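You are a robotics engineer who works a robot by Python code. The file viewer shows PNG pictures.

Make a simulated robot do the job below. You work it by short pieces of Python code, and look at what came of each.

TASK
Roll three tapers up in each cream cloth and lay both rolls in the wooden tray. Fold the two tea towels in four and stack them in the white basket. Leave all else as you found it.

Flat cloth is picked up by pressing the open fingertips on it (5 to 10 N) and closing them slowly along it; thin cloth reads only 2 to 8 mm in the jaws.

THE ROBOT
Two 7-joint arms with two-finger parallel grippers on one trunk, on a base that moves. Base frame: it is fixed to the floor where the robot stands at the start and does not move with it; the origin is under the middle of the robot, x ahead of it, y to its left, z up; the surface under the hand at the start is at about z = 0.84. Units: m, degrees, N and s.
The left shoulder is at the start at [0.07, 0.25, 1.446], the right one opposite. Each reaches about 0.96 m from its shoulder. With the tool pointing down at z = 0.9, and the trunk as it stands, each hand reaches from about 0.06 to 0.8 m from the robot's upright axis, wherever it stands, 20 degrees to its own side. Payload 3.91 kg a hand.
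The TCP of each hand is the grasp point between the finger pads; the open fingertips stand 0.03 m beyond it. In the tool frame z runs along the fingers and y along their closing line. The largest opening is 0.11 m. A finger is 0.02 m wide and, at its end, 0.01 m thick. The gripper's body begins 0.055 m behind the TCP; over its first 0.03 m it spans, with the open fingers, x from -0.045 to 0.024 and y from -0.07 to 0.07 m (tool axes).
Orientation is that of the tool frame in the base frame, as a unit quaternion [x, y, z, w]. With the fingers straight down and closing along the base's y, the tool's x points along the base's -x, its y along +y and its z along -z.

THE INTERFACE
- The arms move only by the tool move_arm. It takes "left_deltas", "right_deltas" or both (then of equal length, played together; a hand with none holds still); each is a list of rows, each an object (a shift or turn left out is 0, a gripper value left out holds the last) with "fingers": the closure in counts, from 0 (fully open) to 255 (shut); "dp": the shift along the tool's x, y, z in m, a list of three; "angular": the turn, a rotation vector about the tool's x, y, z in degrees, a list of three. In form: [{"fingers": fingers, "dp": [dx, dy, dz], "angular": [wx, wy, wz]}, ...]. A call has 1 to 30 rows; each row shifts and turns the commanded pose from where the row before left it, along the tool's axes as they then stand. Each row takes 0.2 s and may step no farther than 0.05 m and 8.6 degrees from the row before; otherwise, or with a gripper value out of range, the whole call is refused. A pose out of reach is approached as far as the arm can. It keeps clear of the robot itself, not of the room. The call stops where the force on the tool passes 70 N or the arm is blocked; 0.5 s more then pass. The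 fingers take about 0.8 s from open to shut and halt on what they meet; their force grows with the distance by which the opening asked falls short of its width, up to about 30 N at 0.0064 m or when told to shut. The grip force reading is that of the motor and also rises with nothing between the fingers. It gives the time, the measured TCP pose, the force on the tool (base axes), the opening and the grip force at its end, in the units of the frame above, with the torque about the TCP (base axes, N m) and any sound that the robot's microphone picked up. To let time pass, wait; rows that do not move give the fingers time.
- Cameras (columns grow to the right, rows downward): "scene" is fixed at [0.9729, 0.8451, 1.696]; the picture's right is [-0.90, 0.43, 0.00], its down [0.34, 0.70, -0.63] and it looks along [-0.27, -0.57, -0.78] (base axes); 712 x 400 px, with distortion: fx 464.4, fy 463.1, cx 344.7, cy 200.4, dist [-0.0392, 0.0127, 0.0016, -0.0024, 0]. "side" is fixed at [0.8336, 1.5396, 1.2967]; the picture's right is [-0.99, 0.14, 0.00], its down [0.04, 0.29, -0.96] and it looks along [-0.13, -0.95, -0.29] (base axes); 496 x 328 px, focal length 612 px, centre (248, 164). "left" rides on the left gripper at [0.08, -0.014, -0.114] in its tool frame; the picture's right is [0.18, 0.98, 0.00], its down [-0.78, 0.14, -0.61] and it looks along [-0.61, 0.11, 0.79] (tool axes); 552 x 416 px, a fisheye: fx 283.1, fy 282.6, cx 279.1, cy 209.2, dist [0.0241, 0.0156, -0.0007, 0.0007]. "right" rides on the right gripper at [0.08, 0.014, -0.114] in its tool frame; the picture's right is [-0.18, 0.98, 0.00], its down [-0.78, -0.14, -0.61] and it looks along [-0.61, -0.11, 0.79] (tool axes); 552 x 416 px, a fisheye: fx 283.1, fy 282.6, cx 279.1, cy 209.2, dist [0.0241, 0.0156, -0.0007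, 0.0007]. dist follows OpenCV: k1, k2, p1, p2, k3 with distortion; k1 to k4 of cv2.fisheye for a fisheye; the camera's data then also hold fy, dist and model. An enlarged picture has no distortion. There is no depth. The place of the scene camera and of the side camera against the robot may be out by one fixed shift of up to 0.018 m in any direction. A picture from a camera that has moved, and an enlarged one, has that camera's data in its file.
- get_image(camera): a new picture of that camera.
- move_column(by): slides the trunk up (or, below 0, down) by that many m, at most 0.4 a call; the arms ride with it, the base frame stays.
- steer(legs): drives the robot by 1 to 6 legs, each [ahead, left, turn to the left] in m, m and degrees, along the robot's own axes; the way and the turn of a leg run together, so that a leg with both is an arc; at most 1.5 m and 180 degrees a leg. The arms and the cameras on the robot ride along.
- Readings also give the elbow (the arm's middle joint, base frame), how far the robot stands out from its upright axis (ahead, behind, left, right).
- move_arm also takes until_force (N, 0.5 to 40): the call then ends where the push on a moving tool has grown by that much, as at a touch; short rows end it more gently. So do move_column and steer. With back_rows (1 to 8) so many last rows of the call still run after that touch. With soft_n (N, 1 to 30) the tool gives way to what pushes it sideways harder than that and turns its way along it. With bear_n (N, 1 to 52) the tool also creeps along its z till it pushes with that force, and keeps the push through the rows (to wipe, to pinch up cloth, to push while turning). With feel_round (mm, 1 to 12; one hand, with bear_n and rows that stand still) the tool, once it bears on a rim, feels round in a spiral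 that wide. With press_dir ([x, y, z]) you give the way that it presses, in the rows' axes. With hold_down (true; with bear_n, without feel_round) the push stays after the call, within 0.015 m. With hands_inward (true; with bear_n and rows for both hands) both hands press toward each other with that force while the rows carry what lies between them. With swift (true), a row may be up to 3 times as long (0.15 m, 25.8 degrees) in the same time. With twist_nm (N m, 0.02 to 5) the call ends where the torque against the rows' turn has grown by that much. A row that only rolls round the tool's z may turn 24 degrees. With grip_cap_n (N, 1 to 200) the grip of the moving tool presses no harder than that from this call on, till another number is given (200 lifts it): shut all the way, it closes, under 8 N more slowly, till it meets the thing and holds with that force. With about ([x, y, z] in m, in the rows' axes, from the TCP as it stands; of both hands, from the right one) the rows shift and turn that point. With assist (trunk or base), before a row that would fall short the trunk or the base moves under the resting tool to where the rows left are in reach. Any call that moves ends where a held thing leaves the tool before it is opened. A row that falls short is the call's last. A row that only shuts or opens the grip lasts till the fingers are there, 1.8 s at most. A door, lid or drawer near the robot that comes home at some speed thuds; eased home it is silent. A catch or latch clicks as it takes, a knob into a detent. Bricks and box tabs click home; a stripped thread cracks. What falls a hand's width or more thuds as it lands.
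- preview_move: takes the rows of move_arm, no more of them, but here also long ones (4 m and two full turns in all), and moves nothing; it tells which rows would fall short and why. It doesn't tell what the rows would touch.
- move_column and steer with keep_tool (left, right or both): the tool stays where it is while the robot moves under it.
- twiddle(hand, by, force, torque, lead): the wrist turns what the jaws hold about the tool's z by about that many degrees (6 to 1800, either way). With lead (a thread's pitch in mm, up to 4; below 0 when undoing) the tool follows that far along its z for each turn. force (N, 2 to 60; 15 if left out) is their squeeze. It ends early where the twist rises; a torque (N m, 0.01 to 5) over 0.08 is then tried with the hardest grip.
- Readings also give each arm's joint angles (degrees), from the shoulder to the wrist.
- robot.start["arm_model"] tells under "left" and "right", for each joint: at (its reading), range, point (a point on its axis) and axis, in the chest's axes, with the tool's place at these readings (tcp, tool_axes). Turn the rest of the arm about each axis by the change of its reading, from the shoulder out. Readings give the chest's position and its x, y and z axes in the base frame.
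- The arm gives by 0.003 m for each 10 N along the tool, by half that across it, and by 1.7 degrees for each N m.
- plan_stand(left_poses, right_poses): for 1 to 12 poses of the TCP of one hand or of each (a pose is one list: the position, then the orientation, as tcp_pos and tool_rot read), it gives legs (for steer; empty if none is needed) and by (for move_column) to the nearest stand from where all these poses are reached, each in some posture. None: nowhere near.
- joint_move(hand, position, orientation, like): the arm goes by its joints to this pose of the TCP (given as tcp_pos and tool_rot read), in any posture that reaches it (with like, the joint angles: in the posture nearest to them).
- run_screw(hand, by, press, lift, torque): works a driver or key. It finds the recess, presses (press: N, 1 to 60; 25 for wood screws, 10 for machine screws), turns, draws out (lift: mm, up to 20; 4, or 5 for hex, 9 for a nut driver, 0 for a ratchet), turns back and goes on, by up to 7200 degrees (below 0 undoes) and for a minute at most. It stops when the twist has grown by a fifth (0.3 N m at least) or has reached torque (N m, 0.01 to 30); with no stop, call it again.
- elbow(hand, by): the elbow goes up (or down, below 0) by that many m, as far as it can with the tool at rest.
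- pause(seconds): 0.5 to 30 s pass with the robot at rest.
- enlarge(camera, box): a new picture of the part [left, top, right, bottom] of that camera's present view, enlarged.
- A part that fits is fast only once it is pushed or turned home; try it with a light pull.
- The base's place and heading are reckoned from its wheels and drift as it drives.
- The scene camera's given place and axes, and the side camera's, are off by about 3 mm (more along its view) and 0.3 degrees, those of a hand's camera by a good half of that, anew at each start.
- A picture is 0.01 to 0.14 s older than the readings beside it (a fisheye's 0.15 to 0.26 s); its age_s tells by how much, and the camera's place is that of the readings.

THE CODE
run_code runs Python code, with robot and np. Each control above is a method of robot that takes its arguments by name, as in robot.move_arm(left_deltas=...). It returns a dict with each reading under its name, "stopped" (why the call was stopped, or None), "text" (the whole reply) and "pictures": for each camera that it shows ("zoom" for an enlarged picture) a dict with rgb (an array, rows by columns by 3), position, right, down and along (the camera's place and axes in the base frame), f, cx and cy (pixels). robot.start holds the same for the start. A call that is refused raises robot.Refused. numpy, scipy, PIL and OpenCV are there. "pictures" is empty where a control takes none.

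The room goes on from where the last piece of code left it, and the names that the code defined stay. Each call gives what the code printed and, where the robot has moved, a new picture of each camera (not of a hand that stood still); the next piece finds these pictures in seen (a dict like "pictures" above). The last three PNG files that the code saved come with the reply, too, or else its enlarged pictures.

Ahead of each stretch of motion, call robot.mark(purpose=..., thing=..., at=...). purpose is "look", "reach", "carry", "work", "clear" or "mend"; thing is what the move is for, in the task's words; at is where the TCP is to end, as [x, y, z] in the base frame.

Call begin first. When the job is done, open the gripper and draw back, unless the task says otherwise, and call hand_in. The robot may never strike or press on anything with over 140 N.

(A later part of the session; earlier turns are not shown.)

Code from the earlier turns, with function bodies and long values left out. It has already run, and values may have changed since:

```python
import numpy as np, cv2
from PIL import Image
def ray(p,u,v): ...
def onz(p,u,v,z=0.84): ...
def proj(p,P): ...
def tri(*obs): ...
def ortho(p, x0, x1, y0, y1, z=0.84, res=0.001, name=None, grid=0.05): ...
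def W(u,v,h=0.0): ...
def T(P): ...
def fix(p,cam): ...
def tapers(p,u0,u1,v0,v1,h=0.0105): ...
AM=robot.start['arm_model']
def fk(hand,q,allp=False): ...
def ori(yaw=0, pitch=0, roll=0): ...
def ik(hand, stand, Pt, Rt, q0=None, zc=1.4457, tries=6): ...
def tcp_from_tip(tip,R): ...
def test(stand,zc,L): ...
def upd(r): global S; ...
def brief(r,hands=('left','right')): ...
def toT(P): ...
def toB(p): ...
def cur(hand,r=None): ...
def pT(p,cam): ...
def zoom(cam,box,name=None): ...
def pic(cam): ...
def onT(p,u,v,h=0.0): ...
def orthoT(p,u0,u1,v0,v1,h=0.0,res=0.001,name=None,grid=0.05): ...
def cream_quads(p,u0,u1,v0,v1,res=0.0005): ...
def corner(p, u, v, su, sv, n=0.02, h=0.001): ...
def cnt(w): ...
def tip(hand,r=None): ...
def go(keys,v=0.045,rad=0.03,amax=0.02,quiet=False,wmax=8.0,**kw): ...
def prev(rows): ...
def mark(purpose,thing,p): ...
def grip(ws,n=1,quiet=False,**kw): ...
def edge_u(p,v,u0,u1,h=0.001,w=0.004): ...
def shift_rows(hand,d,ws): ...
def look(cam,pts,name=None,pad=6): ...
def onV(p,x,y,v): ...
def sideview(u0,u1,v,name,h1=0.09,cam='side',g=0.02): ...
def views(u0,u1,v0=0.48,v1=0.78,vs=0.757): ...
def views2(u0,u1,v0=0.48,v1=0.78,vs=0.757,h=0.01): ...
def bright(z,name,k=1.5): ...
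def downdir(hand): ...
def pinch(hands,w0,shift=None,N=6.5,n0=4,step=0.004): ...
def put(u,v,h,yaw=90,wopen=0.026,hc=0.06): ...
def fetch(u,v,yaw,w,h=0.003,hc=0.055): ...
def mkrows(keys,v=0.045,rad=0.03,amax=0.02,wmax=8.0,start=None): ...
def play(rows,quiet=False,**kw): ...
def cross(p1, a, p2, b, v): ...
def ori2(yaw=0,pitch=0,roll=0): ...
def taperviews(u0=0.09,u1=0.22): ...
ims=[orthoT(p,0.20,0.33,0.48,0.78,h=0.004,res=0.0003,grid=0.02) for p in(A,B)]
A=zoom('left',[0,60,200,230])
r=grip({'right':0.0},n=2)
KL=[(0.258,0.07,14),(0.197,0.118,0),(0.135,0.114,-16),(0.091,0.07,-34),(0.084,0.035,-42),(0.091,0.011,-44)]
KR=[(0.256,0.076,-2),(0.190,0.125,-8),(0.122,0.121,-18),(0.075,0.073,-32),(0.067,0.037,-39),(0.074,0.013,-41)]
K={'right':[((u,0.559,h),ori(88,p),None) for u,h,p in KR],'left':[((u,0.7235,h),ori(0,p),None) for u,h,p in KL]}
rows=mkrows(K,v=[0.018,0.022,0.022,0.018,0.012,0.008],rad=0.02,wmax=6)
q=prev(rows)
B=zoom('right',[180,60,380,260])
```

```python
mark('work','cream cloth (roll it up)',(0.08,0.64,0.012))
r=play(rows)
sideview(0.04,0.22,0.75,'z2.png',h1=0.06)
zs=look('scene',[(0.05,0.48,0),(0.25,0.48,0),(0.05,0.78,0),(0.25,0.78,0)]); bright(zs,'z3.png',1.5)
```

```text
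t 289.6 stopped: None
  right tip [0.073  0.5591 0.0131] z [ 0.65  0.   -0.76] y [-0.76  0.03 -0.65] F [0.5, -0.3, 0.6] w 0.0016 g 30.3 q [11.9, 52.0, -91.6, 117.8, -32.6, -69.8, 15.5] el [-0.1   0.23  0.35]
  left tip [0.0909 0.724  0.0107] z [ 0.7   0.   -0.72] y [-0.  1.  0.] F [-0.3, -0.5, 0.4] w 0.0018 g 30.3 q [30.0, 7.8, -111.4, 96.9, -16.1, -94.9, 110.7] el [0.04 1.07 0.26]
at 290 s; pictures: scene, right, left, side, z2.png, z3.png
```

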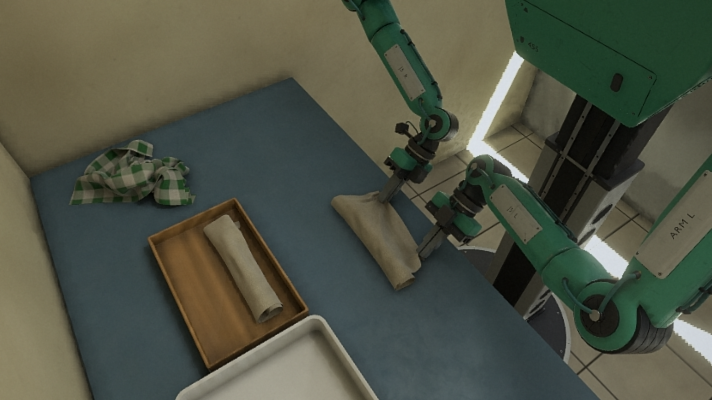

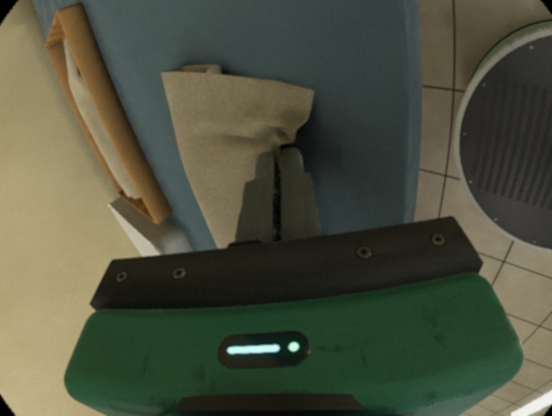

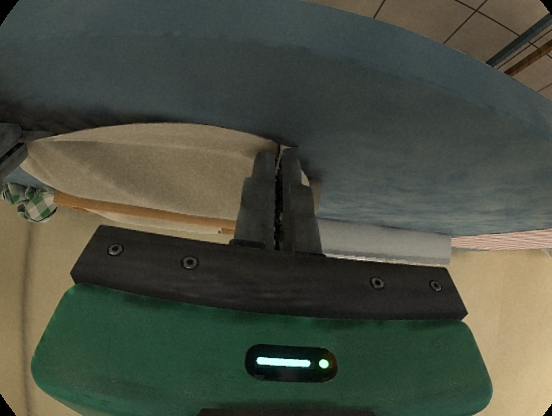

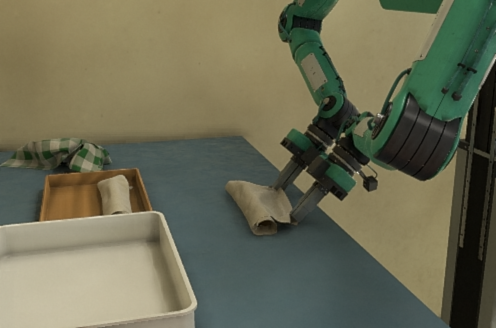

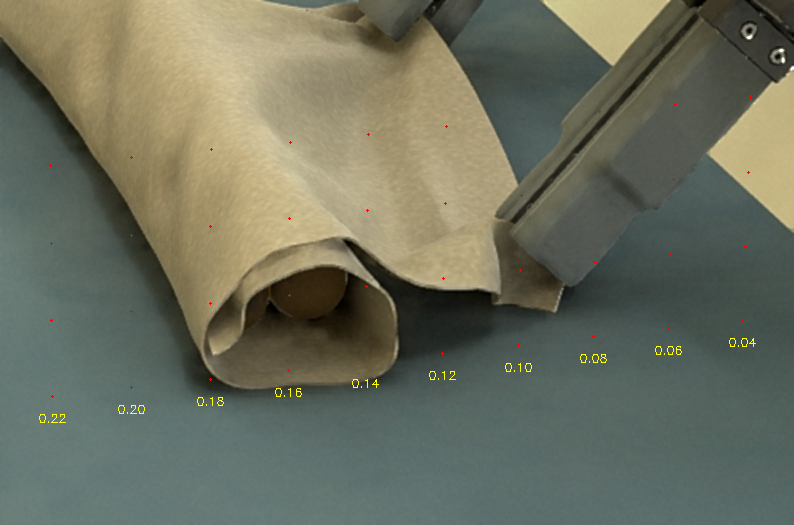

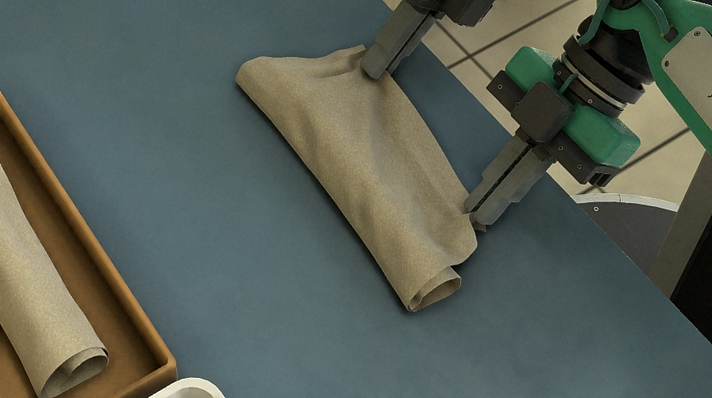

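```python
mark('clear','cream cloth',(0.15,0.637,0.06))
K={'right':[((0.069,0.559,0.016),None,0.010),((0.048,0.559,0.034),None,0.016),((0.06,0.575,0.08),ori(87,-22),0.034),((0.145,0.635,0.085),ori(86,-2),0.034),((0.1507,0.637,0.06),ori(86,0),0.034)],
   'left':[((0.089,0.7245,0.011),None,0.02),((0.066,0.726,0.028),None,0.03),((0.06,0.78,0.085),ori(0,-28),0.03),((0.09,0.90,0.13),ori(0,-8),0.03),((0.10,0.94,0.14),ori(0,0),0.03)]}
rows=mkrows(K,v=[0.002,0.012,0.03,0.045,0.03],rad=0.012); q=prev(rows); print(q['text'][:400],len(rows['left'])); assert 'every row' in q['text']
r=play(rows)
sideview(0.04,0.22,0.75,'z2.png',h1=0.06)
zs=look('scene',[(0.05,0.48,0),(0.25,0.48,0),(0.05,0.78,0),(0.25,0.78,0)]); bright(zs,'z3.png',1.5)
B=zoom('right',[150,20,420,290]); im=orthoT(B,0.06,0.22,0.49,0.74,h=0.03,res=0.00025,grid=0.01); Image.fromarray(np.clip(im*1.6,0,255).astype(np.uint8)).save('o1.png')
```

```text
15 rows: every row is in reach
every row is in reach 15
t 293.7 stopped: None
  right tip [0.1516 0.6383 0.0606] z [ 0.  0. -1.] y [-1.    0.07  0.  ] F [-0.1, -0.3, 0.5] w 0.0344 g 0.1 q [34.2, 39.9, -79.5, 114.1, 40.8, -82.9, -12.7] el [0.03 0.29 0.34]
  left tip [0.0993 0.9401 0.14  ] z [ 0.01  0.   -1.  ] y [0. 1. 0.] F [-0.3, -0.3, -0.1] w 0.0298 g 0.1 q [43.4, 45.7, -87.9, 130.7, 44.4, -87.5, 85.4] el [0.05 1.31 0.39]
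at 294 s; pictures: scene, right, left, side, z2.png, z3.png, o1.png
```

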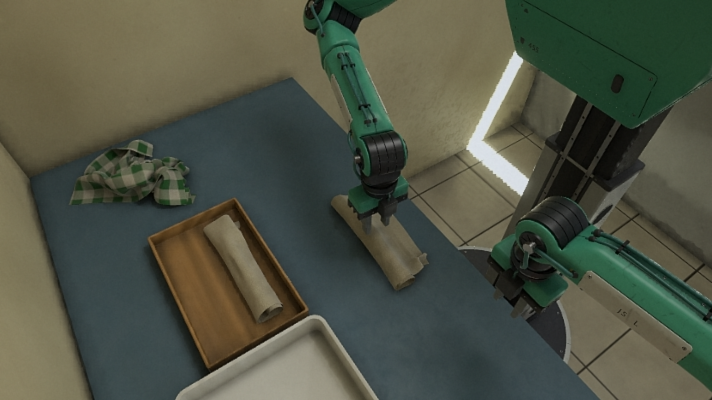

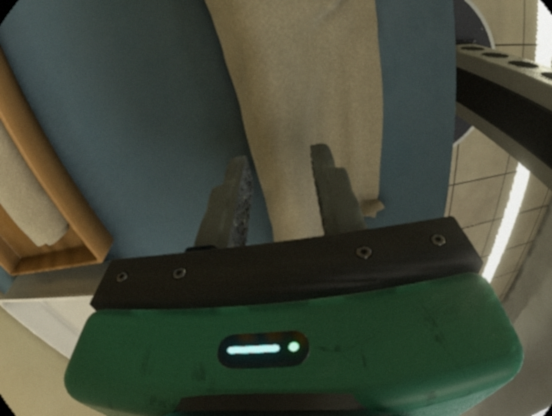

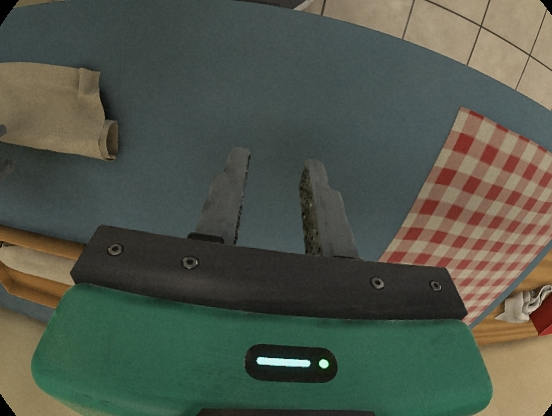

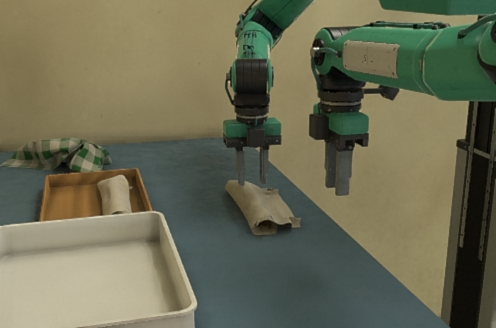

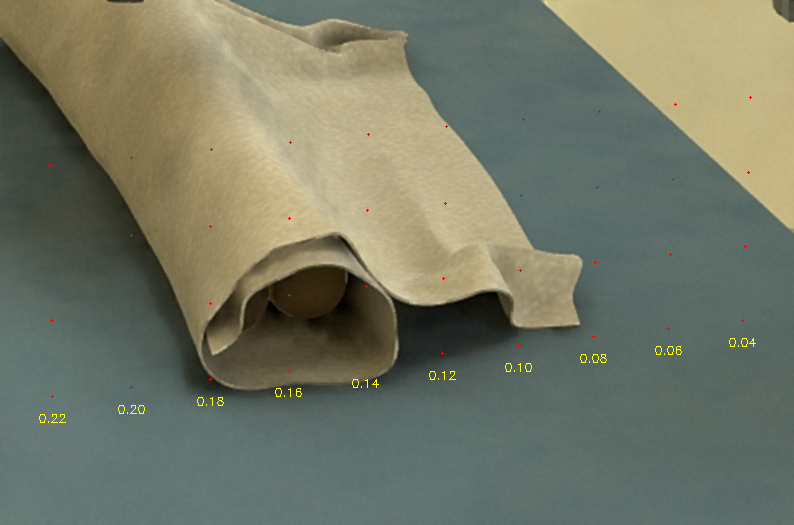

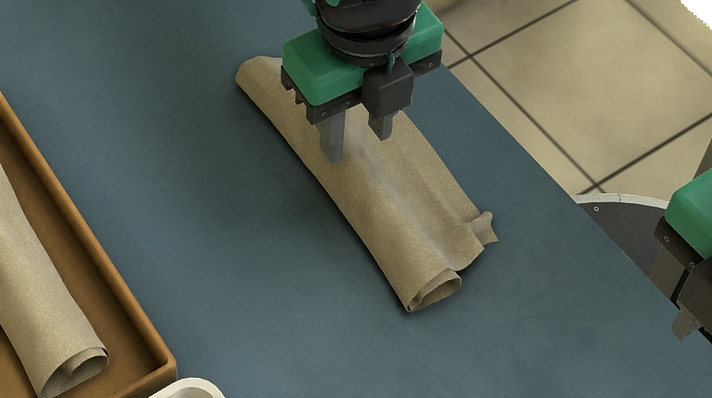

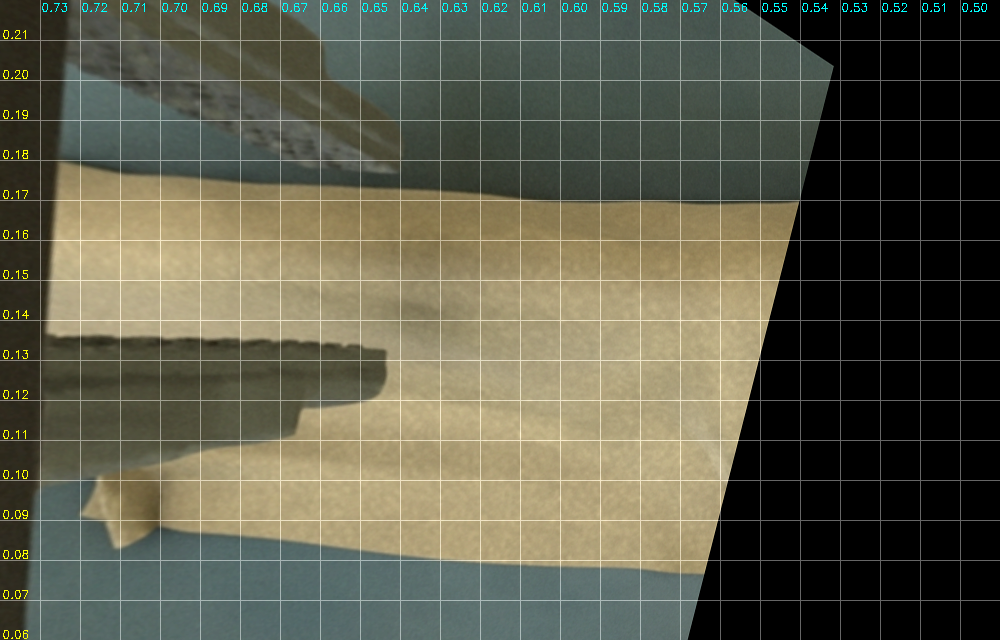

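```python
rows=mkrows({'right':[((0.152,0.637,0.12),None,None),((0.535,0.548,0.12),ori(90,0),None),((0.537,0.548,0.08),ori(90,0),None),((0.497,0.548,0.04),ori(90,0),None)]}); q=prev(rows); print(q['text'][:600])
mark('reach','roll',(0.152,0.637,0.021))
go({'right':[((0.152,0.637,0.034),None,None)]},v=0.012,quiet=True)
go({'right':[((0.152,0.637,0.0195),None,None)]},v=0.005,until_force=4)
r=play({'right':[{'fingers':cnt(0.026)},{'fingers':255},{},{}]})
sideview(0.06,0.22,0.75,'z2.png',h1=0.06)
```

```text
14 rows: every row is in reach
every row is in reach
t 296.5 stopped: None
  right tip [0.1521 0.6368 0.0194] z [-0.  0. -1.] y [-1.    0.07  0.  ] F [0.2, -0.2, 0.7] w 0.0344 g 0.0 q [32.1, 38.5, -80.6, 108.4, 38.5, -78.3, -14.5] el [0.02 0.3  0.33]
t 298.0 stopped: None
  right tip [0.1513 0.6377 0.0222] z [-0. -0. -1.] y [-1.    0.07  0.  ] F [-1.6, -0.3, 7.8] w 0.0232 g 29.8 q [32.2, 38.4, -80.5, 108.7, 38.7, -78.9, -14.3] el [0.02 0.3  0.33]
at 298 s; pictures: scene, right, side, z2.png
```

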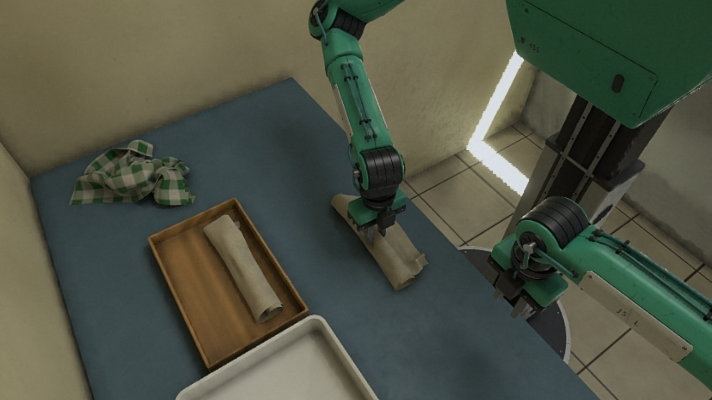

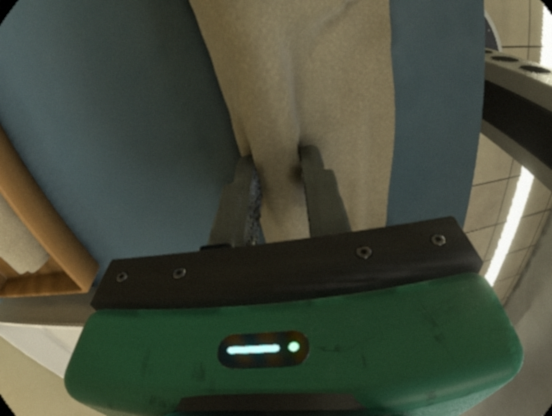

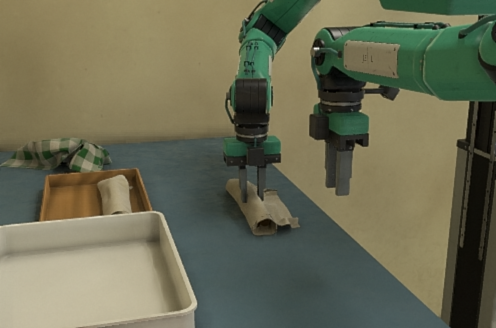

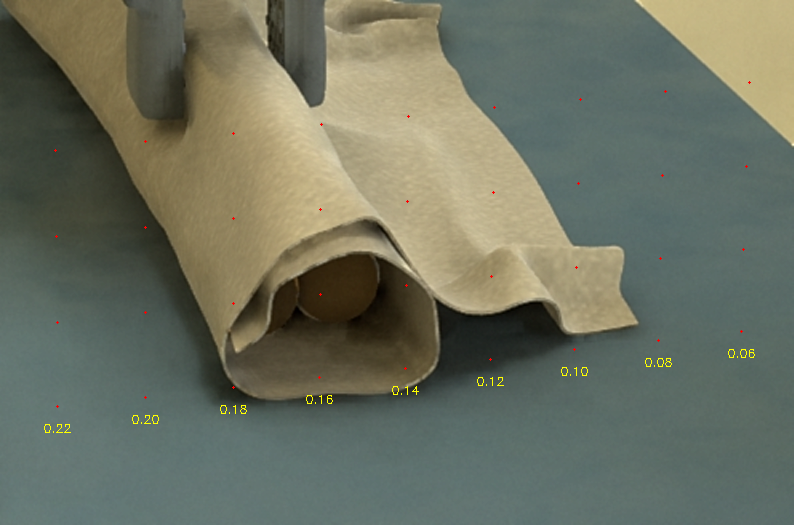

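```python
mark('carry','roll',(0.498,0.548,0.032))
go({'right':[((0.152,0.637,0.05),None,None),((0.165,0.634,0.105),None,None)]},v=[0.008,0.016],rad=0.01)
sideview(0.08,0.24,0.75,'z2.png',h1=0.12)
zs=look('scene',[(0.05,0.48,0),(0.25,0.48,0.12),(0.05,0.78,0.12),(0.25,0.78,0)]); bright(zs,'z3.png',1.5)
```

```text
t 300.1 stopped: None
  right tip [0.1666 0.633  0.1023] z [-0.   -0.01 -1.  ] y [-1.    0.07  0.  ] F [0.0, -0.2, -1.6] w 0.0226 g 28.5 q [37.0, 41.0, -76.7, 117.6, 44.7, -87.3, -13.1] el [0.04 0.29 0.36]
at 301 s; pictures: scene, right, side, z2.png, z3.png
```

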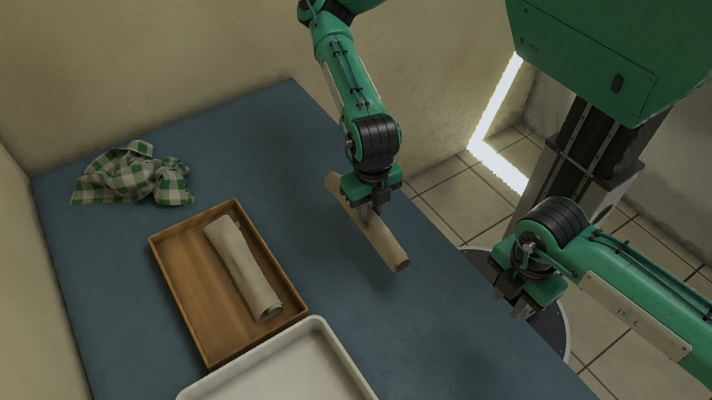

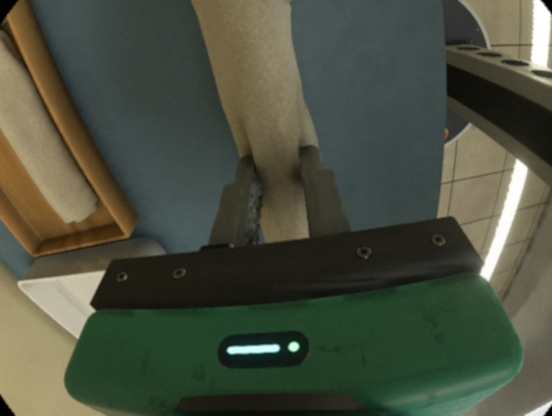

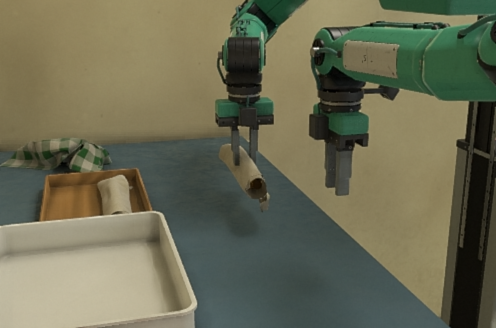

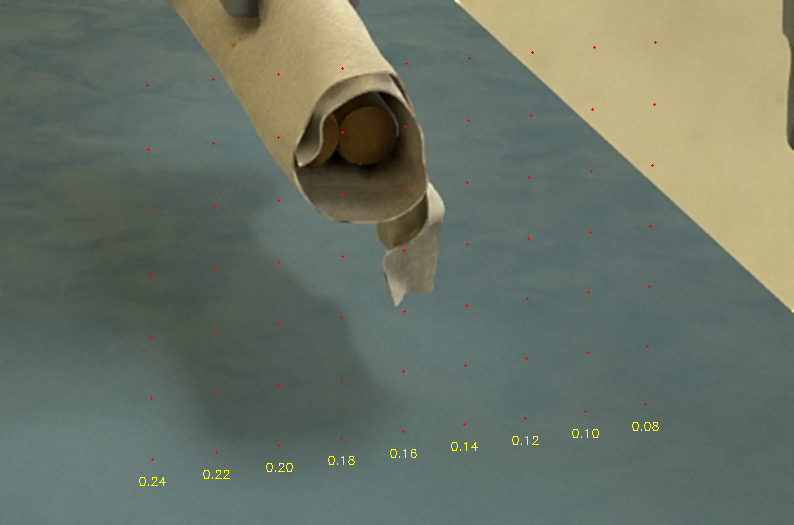

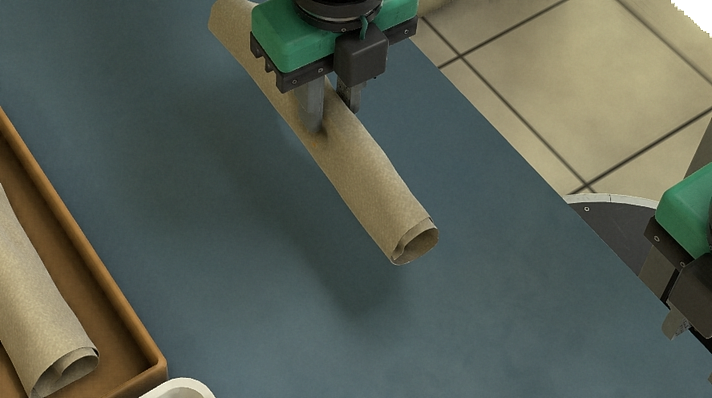

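```python
K={'right':[((0.24,0.615,0.13),ori(87,0),None),((0.50,0.55,0.13),ori(90,0),None),((0.548,0.548,0.105),ori(90,0),None),((0.546,0.548,0.082),None,None),((0.532,0.548,0.066),None,None),((0.506,0.548,0.047),None,None),((0.496,0.548,0.042),None,None)]}
rows=mkrows(K,v=[0.025,0.035,0.02,0.01,0.008,0.008,0.006],rad=0.015,amax=0.012); q=prev(rows); print(q['text'][:300]); assert 'every row' in q['text']
r=play(rows)
zs=look('scene',[(0.35,0.37,0),(0.57,0.37,0.05),(0.35,0.72,0.05),(0.57,0.72,0)]); bright(zs,'z3.png',1.5)
sideview(0.38,0.58,0.67,'z2.png',h1=0.08)
B=pic('right'); bright(B,'zr.png',1.6)
```

```text
26 rows: every row is in reach
every row is in reach
t 306.4 stopped: None
  right tip [0.4956 0.5479 0.0412] z [ 0. -0. -1.] y [-1. -0. -0.] F [0.1, -0.1, -1.6] w 0.0226 g 27.7 q [54.5, 18.9, -68.9, 44.5, 60.3, -71.7, -66.0] el [0.17 0.42 0.39]
at 306 s; pictures: scene, right, side, z3.png, z2.png, zr.png
```

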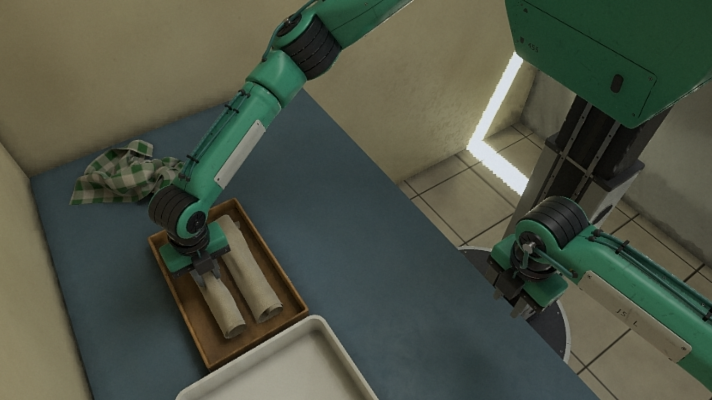

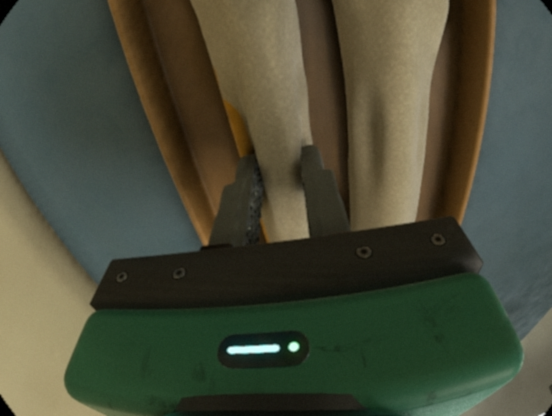

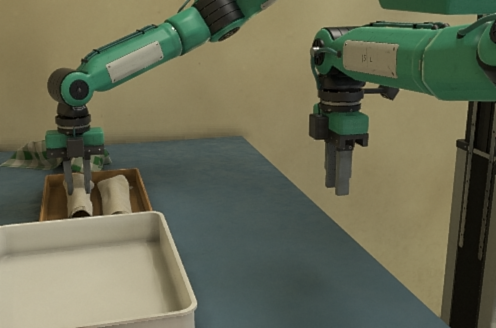

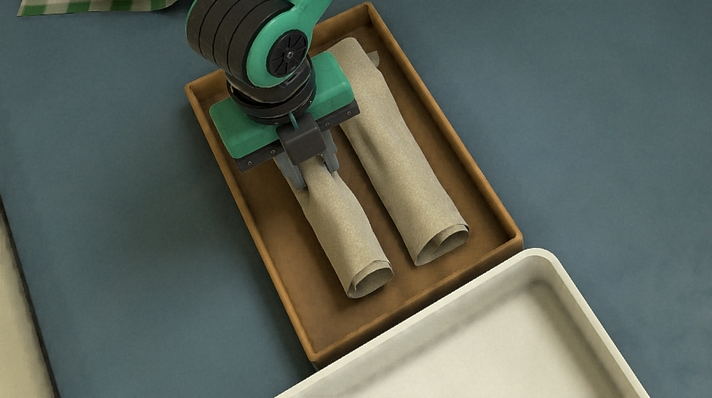

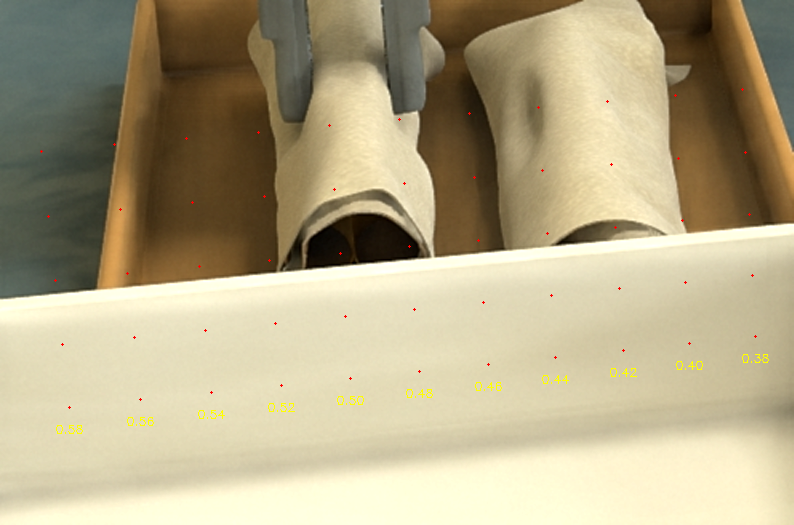

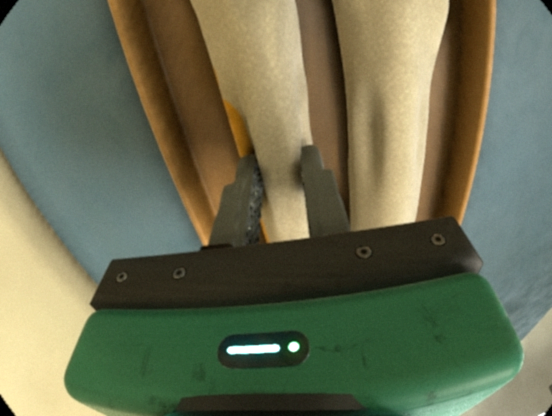

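```python
B=zoom('right',[190,60,330,200]); bright(B,'zr.png',1.6)
zs=look('scene',[(0.47,0.50,0),(0.54,0.50,0.05),(0.47,0.62,0.05),(0.54,0.62,0)]); bright(zs,'z3.png',1.5)
```

```text
at 306 s; pictures: zr.png, z3.png
```

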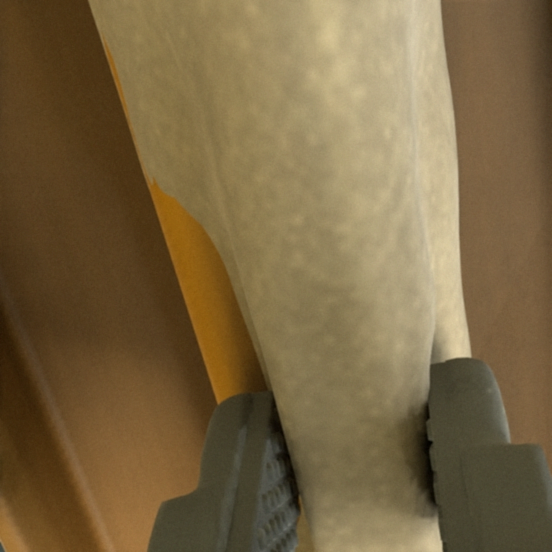

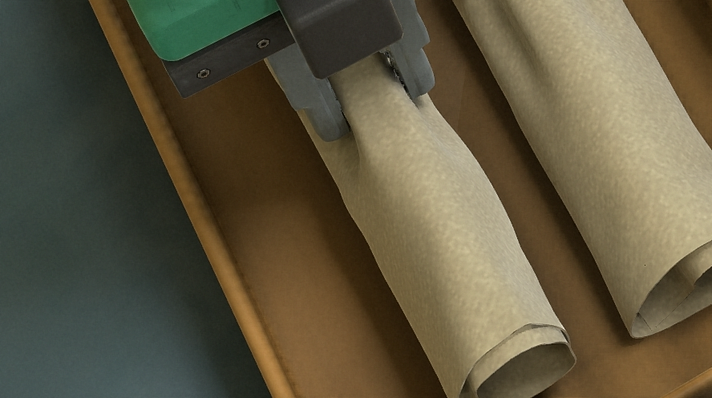

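```python
go({'right':[((0.4945,0.548,0.029),None,None)]},v=0.004,until_force=4)
mark('clear','roll',(0.495,0.548,0.09))
play({'right':[{'fingers':cnt(0.028)},{'fingers':cnt(0.036)},{}]},quiet=True)
go({'right':[((0.495,0.548,0.09),None,0.04)]},v=0.015)
B=zoom('right',[190,60,370,240]); bright(B,'zr.png',1.6)
zs=look('scene',[(0.35,0.37,0),(0.57,0.37,0.05),(0.35,0.72,0.05),(0.57,0.72,0)]); bright(zs,'z3.png',1.5)
sideview(0.38,0.58,0.67,'z2.png',h1=0.08)
```

```text
t 307.7 stopped: None
  right tip [0.4948 0.5472 0.0296] z [ 0. -0. -1.] y [-1. -0. -0.] F [0.3, -0.3, -0.2] w 0.0226 g 28.4 q [54.0, 17.8, -68.8, 42.1, 60.1, -70.4, -67.1] el [0.17 0.43 0.39]
t 311.0 stopped: None
  right tip [0.4946 0.5478 0.09  ] z [-0. -0. -1.] y [-1. -0.  0.] F [0.2, -0.5, 0.1] w 0.0398 g 0.1 q [57.0, 23.0, -69.8, 53.5, 61.9, -76.8, -61.8] el [0.17 0.39 0.41]
at 311 s; pictures: scene, right, side, zr.png, z3.png, z2.png
```

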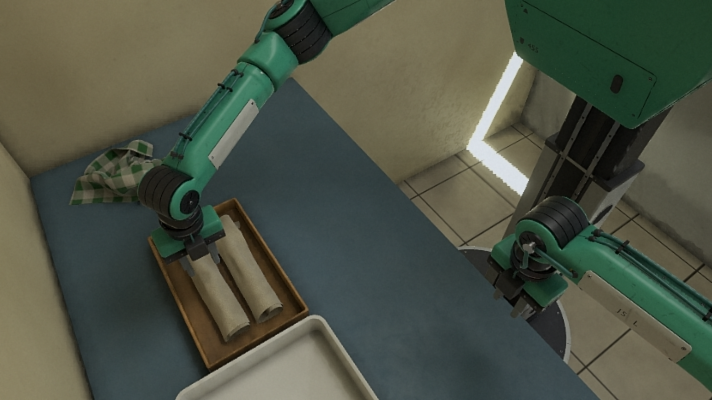

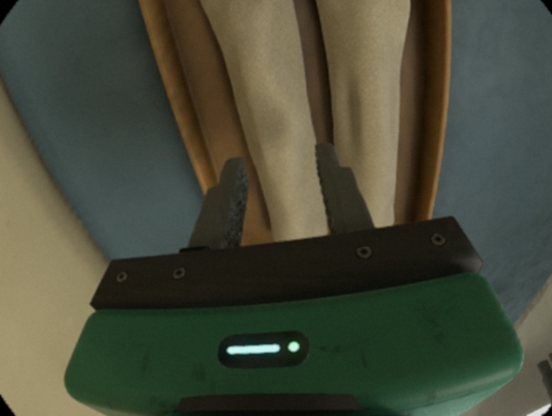

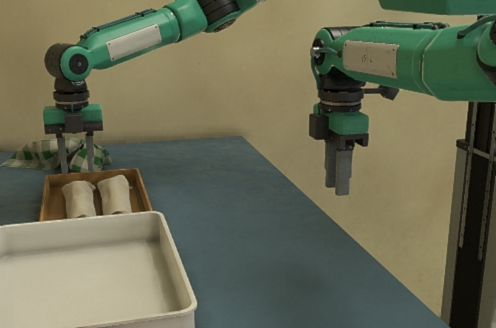

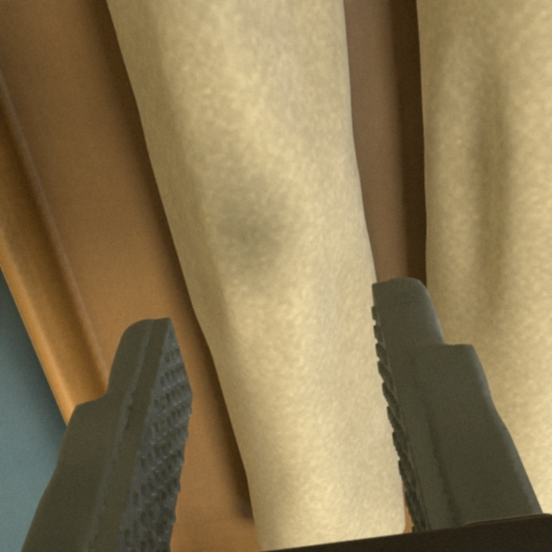

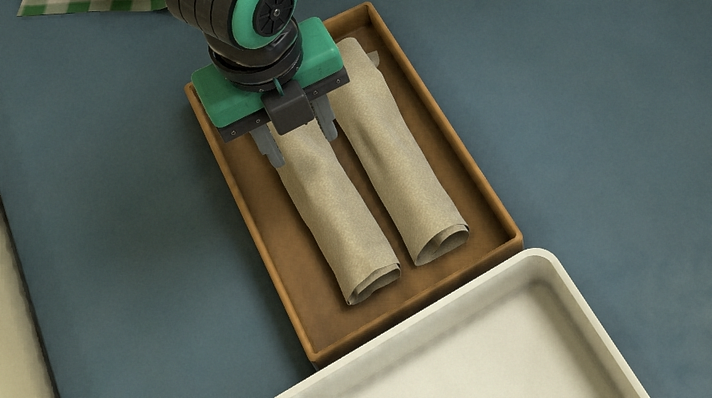

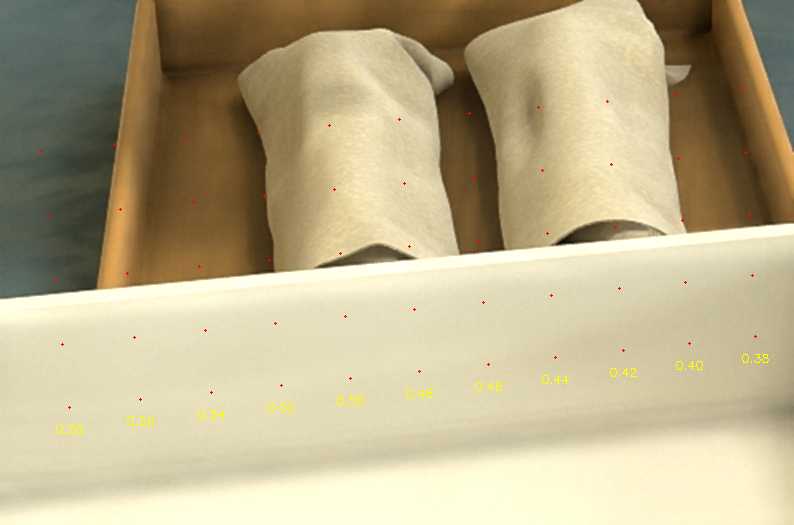

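```python
zs=zoom('scene',[60,125,190,215]); bright(zs,'z3.png',1.7)
z=zoom('side',[0,120,130,190]); bright(z,'z2.png',1.7)
A=zoom('left',[370,90,552,350]); bright(A,'zl.png',1.4)
```

```text
at 311 s; pictures: z3.png, z2.png, zl.png
```

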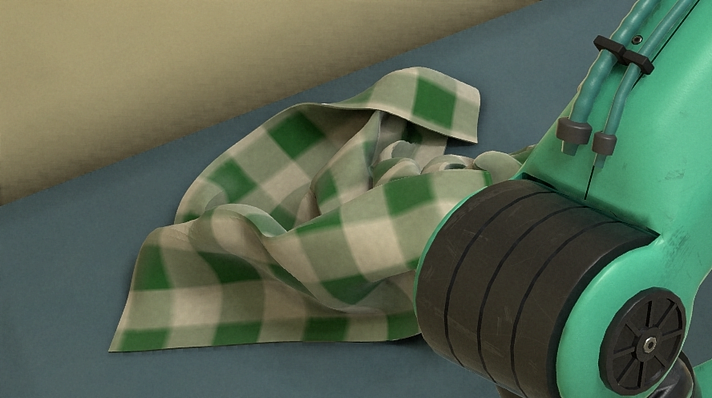

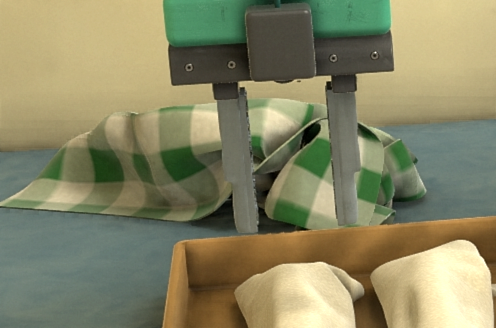

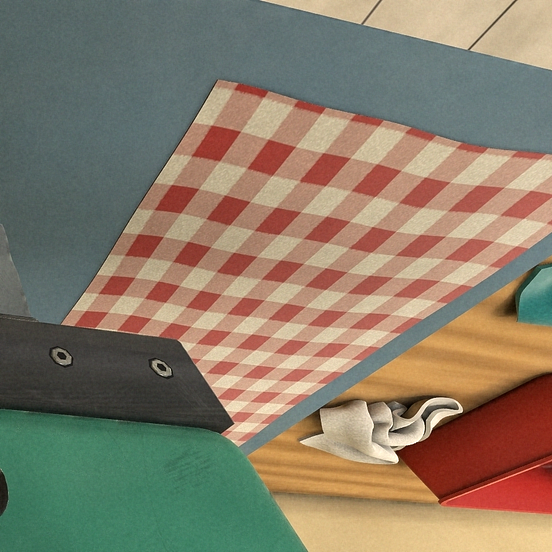

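```python
print(AM['left']['range'],AM['right']['range'])
L=[('p1','left',(0.333,1.515,0.0),ori(-90)),('p1b','left',(0.333,1.515,0.0),ori(90)),('p1','right',(0.333,1.155,0.0),ori(90)),
('up','left',(0.34,1.45,0.31),ori(90,-15)),('up','right',(0.34,1.09,0.31),ori(90,-15)),
('dn','left',(0.04,1.35,0.015),ori(90,-40)),('dn','right',(0.04,0.99,0.015),ori(90,-40)),
('p2','left',(0.305,1.17,0.0),ori(0)),('p2','right',(0.055,1.17,0.0),ori(0)),
('b0','left',(0.625,1.045,0.22),ori(90,-30)),('b0','right',(0.625,0.795,0.22),ori(90,-30)),
('b1','left',(0.42,1.045,0.02),ori(90,-35)),('b1','right',(0.42,0.795,0.02),ori(90,-35))]
for st in [(-0.22,1.06,0),(-0.19,1.08,0)]:
    print(st); test(st,1.4457,L)
```

```text
[[-66.0, 170.0], [-23.0, 147.0], [-147.0, 147.0], [2.0, 144.0], [-164.0, 164.0], [-115.0, 115.0], [-172.0, 172.0]] [[-66.0, 170.0], [-23.0, 147.0], [-147.0, 147.0], [2.0, 144.0], [-164.0, 164.0], [-115.0, 115.0], [-172.0, 172.0]]
(-0.22, 1.06, 0)
p1 left err 0.000 0.0 margin 54 [ 40.  51. -71.  71.  68. -61. -70.] [0.02 1.61 0.41]
p1b left err 0.000 0.0 margin 39 [ 22.  41. -33.  71.  47. -76. 100.] [-0.03  1.56  0.32]
p1 right err 0.000 0.0 margin 19 [ 50.  -4. -88.  53.  55. -71. -28.] [0.15 0.86 0.35]
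up left err 0.000 0.0 margin 19 [ 30.  56. -26. 112.  57. -96. 123.] [-0.02  1.64  0.41]
up right err 0.000 0.0 margin 24 [ 76.  15. -86. 101.  62. -91.  -6.] [0.23 0.72 0.51]
dn left err 0.000 0.0 margin 16 [-50.  19.  -6. 119. -12. -30. 120.] [-0.43  1.44  0.34]
dn right err 0.000 0.0 margin 31 [-17.  25. -63. 113. -43. -69. -15.] [-0.26  0.66  0.25]
p2 left err 0.000 0.0 margin 43 [ 46.  25. -84.  81.  52. -72.  60.] [0.11 1.46 0.35]
p2 right err 0.000 0.0 margin 21 [ 14.   2. -74.  92.  14. -94.  75.] [-0.05  0.81  0.22]
b0 left err 0.000 0.0 margin 17 [ 63.  -6. -57.  39.  27. -65. 131.] [0.2  1.25 0.43]
b0 right err 0.000 0.0 margin 50 [ 63.  27. -66.  58.  49. -60. -58.] [0.17 0.64 0.44]
b1 left err 0.000 0.0 margin 20 [ 20.  -3. -40.  70. -13. -61. 136.] [-0.    1.27  0.24]
b1 right err 0.000 0.0 margin 58 [ 24.  35. -51.  84.  15. -51. -42.] [-0.01  0.59  0.3 ]
(-0.19, 1.08, 0)
p1 left err 0.000 0.0 margin 54 [ 38.  54. -71.  79.  64. -61. -64.] [0.03 1.64 0.41]
p1b left err 0.000 0.0 margin 39 [ 17.  43. -32.  79.  46. -76. 105.] [-0.02  1.59  0.32]
p1 right err 0.000 0.0 margin 24 [ 42.   1. -76.  63.  41. -79. -28.] [0.15 0.84 0.31]
up left err 0.000 0.0 margin 21 [ 29.  60. -29. 119.  59. -94. 129.] [-0.01  1.67  0.43]
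up right err 0.000 0.0 margin 31 [ 85.  18. -97. 108.  68. -84.   2.] [0.26 0.72 0.57]
dn left err 0.000 0.0 margin 12 [-54.  14.  -6. 120. -15. -27. 117.] [-0.43  1.42  0.36]
dn right err 0.000 0.0 margin 29 [-18.  29. -66. 115. -46. -70. -10.] [-0.23  0.65  0.26]
p2 left err 0.000 0.0 margin 43 [ 46.  25. -87.  85.  51. -72.  66.] [0.14 1.48 0.35]
p2 right err 0.000 0.0 margin 22 [ 14.   6. -79.  97.  15. -93.  80.] [-0.02  0.81  0.22]
b0 left err 0.000 0.0 margin 18 [ 59.  -5. -55.  48.  22. -70. 134.] [0.22 1.28 0.41]
b0 right err 0.000 0.0 margin 54 [ 60.  33. -65.  67.  48. -61. -56.] [0.18 0.63 0.44]
b1 left err 0.000 0.0 margin 19 [ 17.  -4. -42.  73. -16. -63. 138.] [0.01 1.29 0.23]
b1 right err 0.000 0.0 margin 55 [ 20.  39. -50.  89.  14. -50. -40.] [-0.    0.59  0.3 ]
at 311 s; pictures: none, as the robot has not moved
```

```python
A0=zoom('left',[420,80,520,180]); 
im=orthoT(A0,0.02,0.12,1.10,1.20,h=0.001,res=0.0002,grid=0.01); Image.fromarray(np.clip(im*1.5,0,255).astype(np.uint8)).save('o0.png')
zs=look('scene',[(0.34,0.66,0.03),(0.6,0.66,0.03),(0.34,0.85,0.06),(0.6,0.85,0.06)]); ZS0=zs
print(toT([0.265,0.4433,0.843]))
robot.mark(purpose='reach',thing='red tea towel',at=toB((0.333,1.335,0.03)).round(3).tolist())
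r=upd(robot.steer(legs=[[0.017,0.288,0]])); brief(r); print(r['robot x, y, heading'])
A=pic('left'); B=pic('right')
im=orthoT(A,0.02,0.12,1.10,1.20,h=0.001,res=0.0002,grid=0.01); Image.fromarray(np.clip(im*1.5,0,255).astype(np.uint8)).save('o1.png')
zs=zoom('scene',[60,125,210,215]); bright(zs,'z3.png',1.7)
```

```text
[-0.22232547  0.78747429  0.        ]
t 313.4 stopped: None
  left tip [0.1168 1.224  0.1399] z [ 0.01  0.   -1.  ] y [-0.  1.  0.] F [-0.1, 0.1, 0.1] w 0.0298 g 0.0 q [43.3, 45.7, -88.0, 130.8, 44.3, -87.6, 85.6] el [0.07 1.59 0.39]
  right tip [0.5133 0.8342 0.0898] z [-0. -0. -1.] y [-1.   -0.01  0.  ] F [0.1, 0.0, 0.4] w 0.0398 g 0.0 q [56.9, 22.9, -69.8, 53.4, 61.9, -76.8, -61.8] el [0.19 0.68 0.41]
[0.2441, 0.7218, 7.8]
at 313 s; pictures: scene, right, left, side, o0.png, o1.png, z3.png
```

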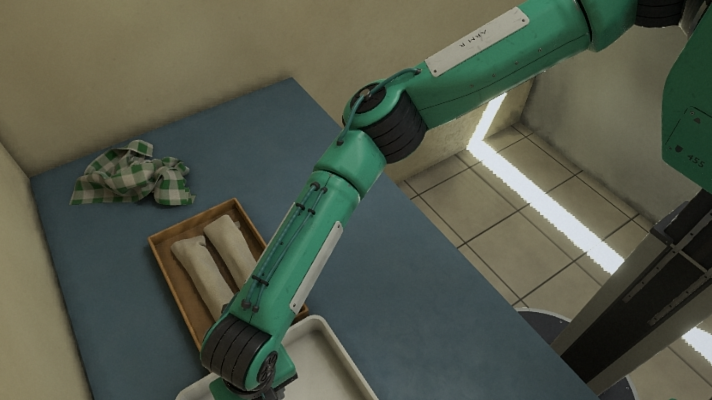

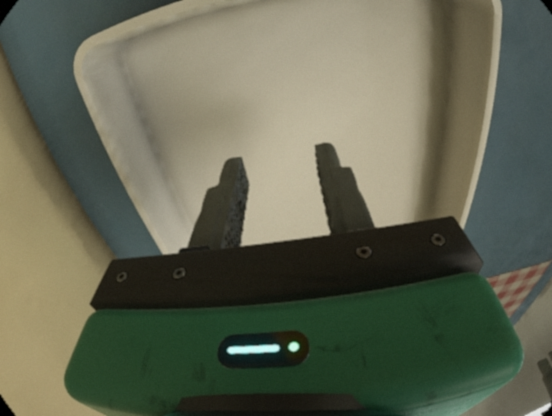

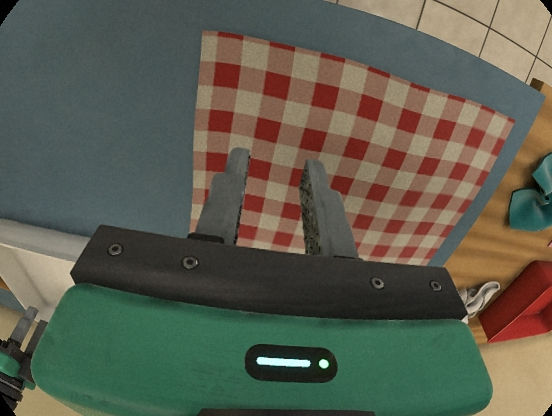

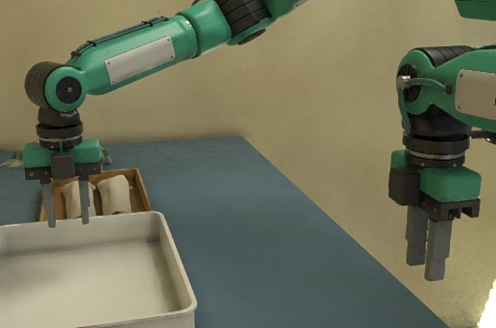

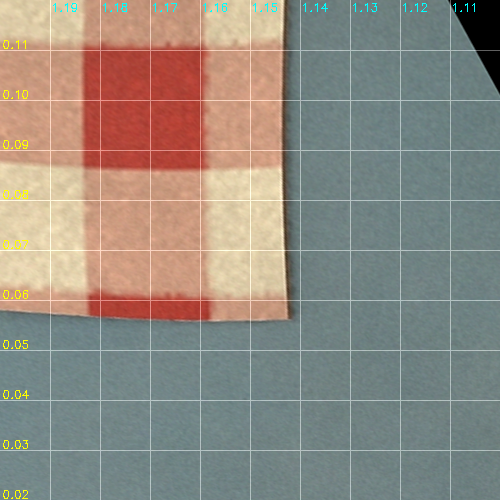

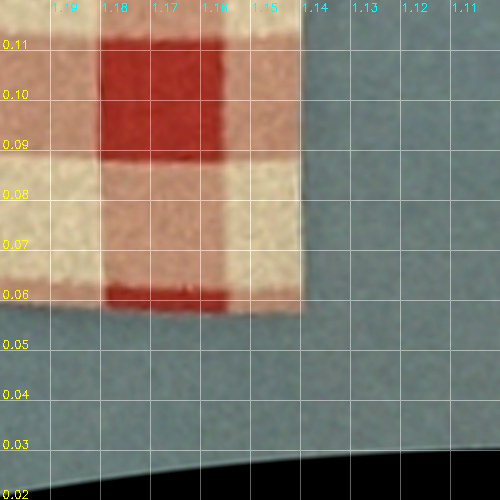

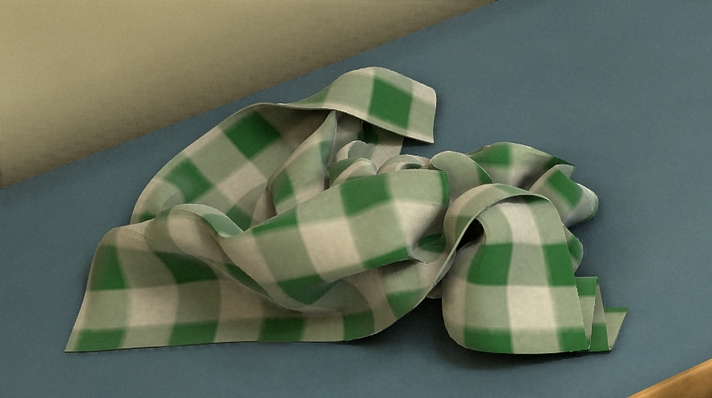

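```python
im=orthoT(B,0.32,0.70,0.70,1.15,h=0.06,res=0.0007,grid=0.02); im2=orthoT(B,0.32,0.70,0.70,1.15,h=0.005,res=0.0007,grid=0.02)
Image.fromarray(np.clip(np.hstack([im,im2])*1.3,0,255).astype(np.uint8)).save('o0.png')
A=zoom('left',[180,10,552,290])
im=orthoT(A,0.0,0.40,1.10,1.60,h=0.001,res=0.0005,grid=0.02); Image.fromarray(np.clip(im*1.5,0,255).astype(np.uint8)).save('o1.png')
```

```text
at 313 s; pictures: o0.png, o1.png
```

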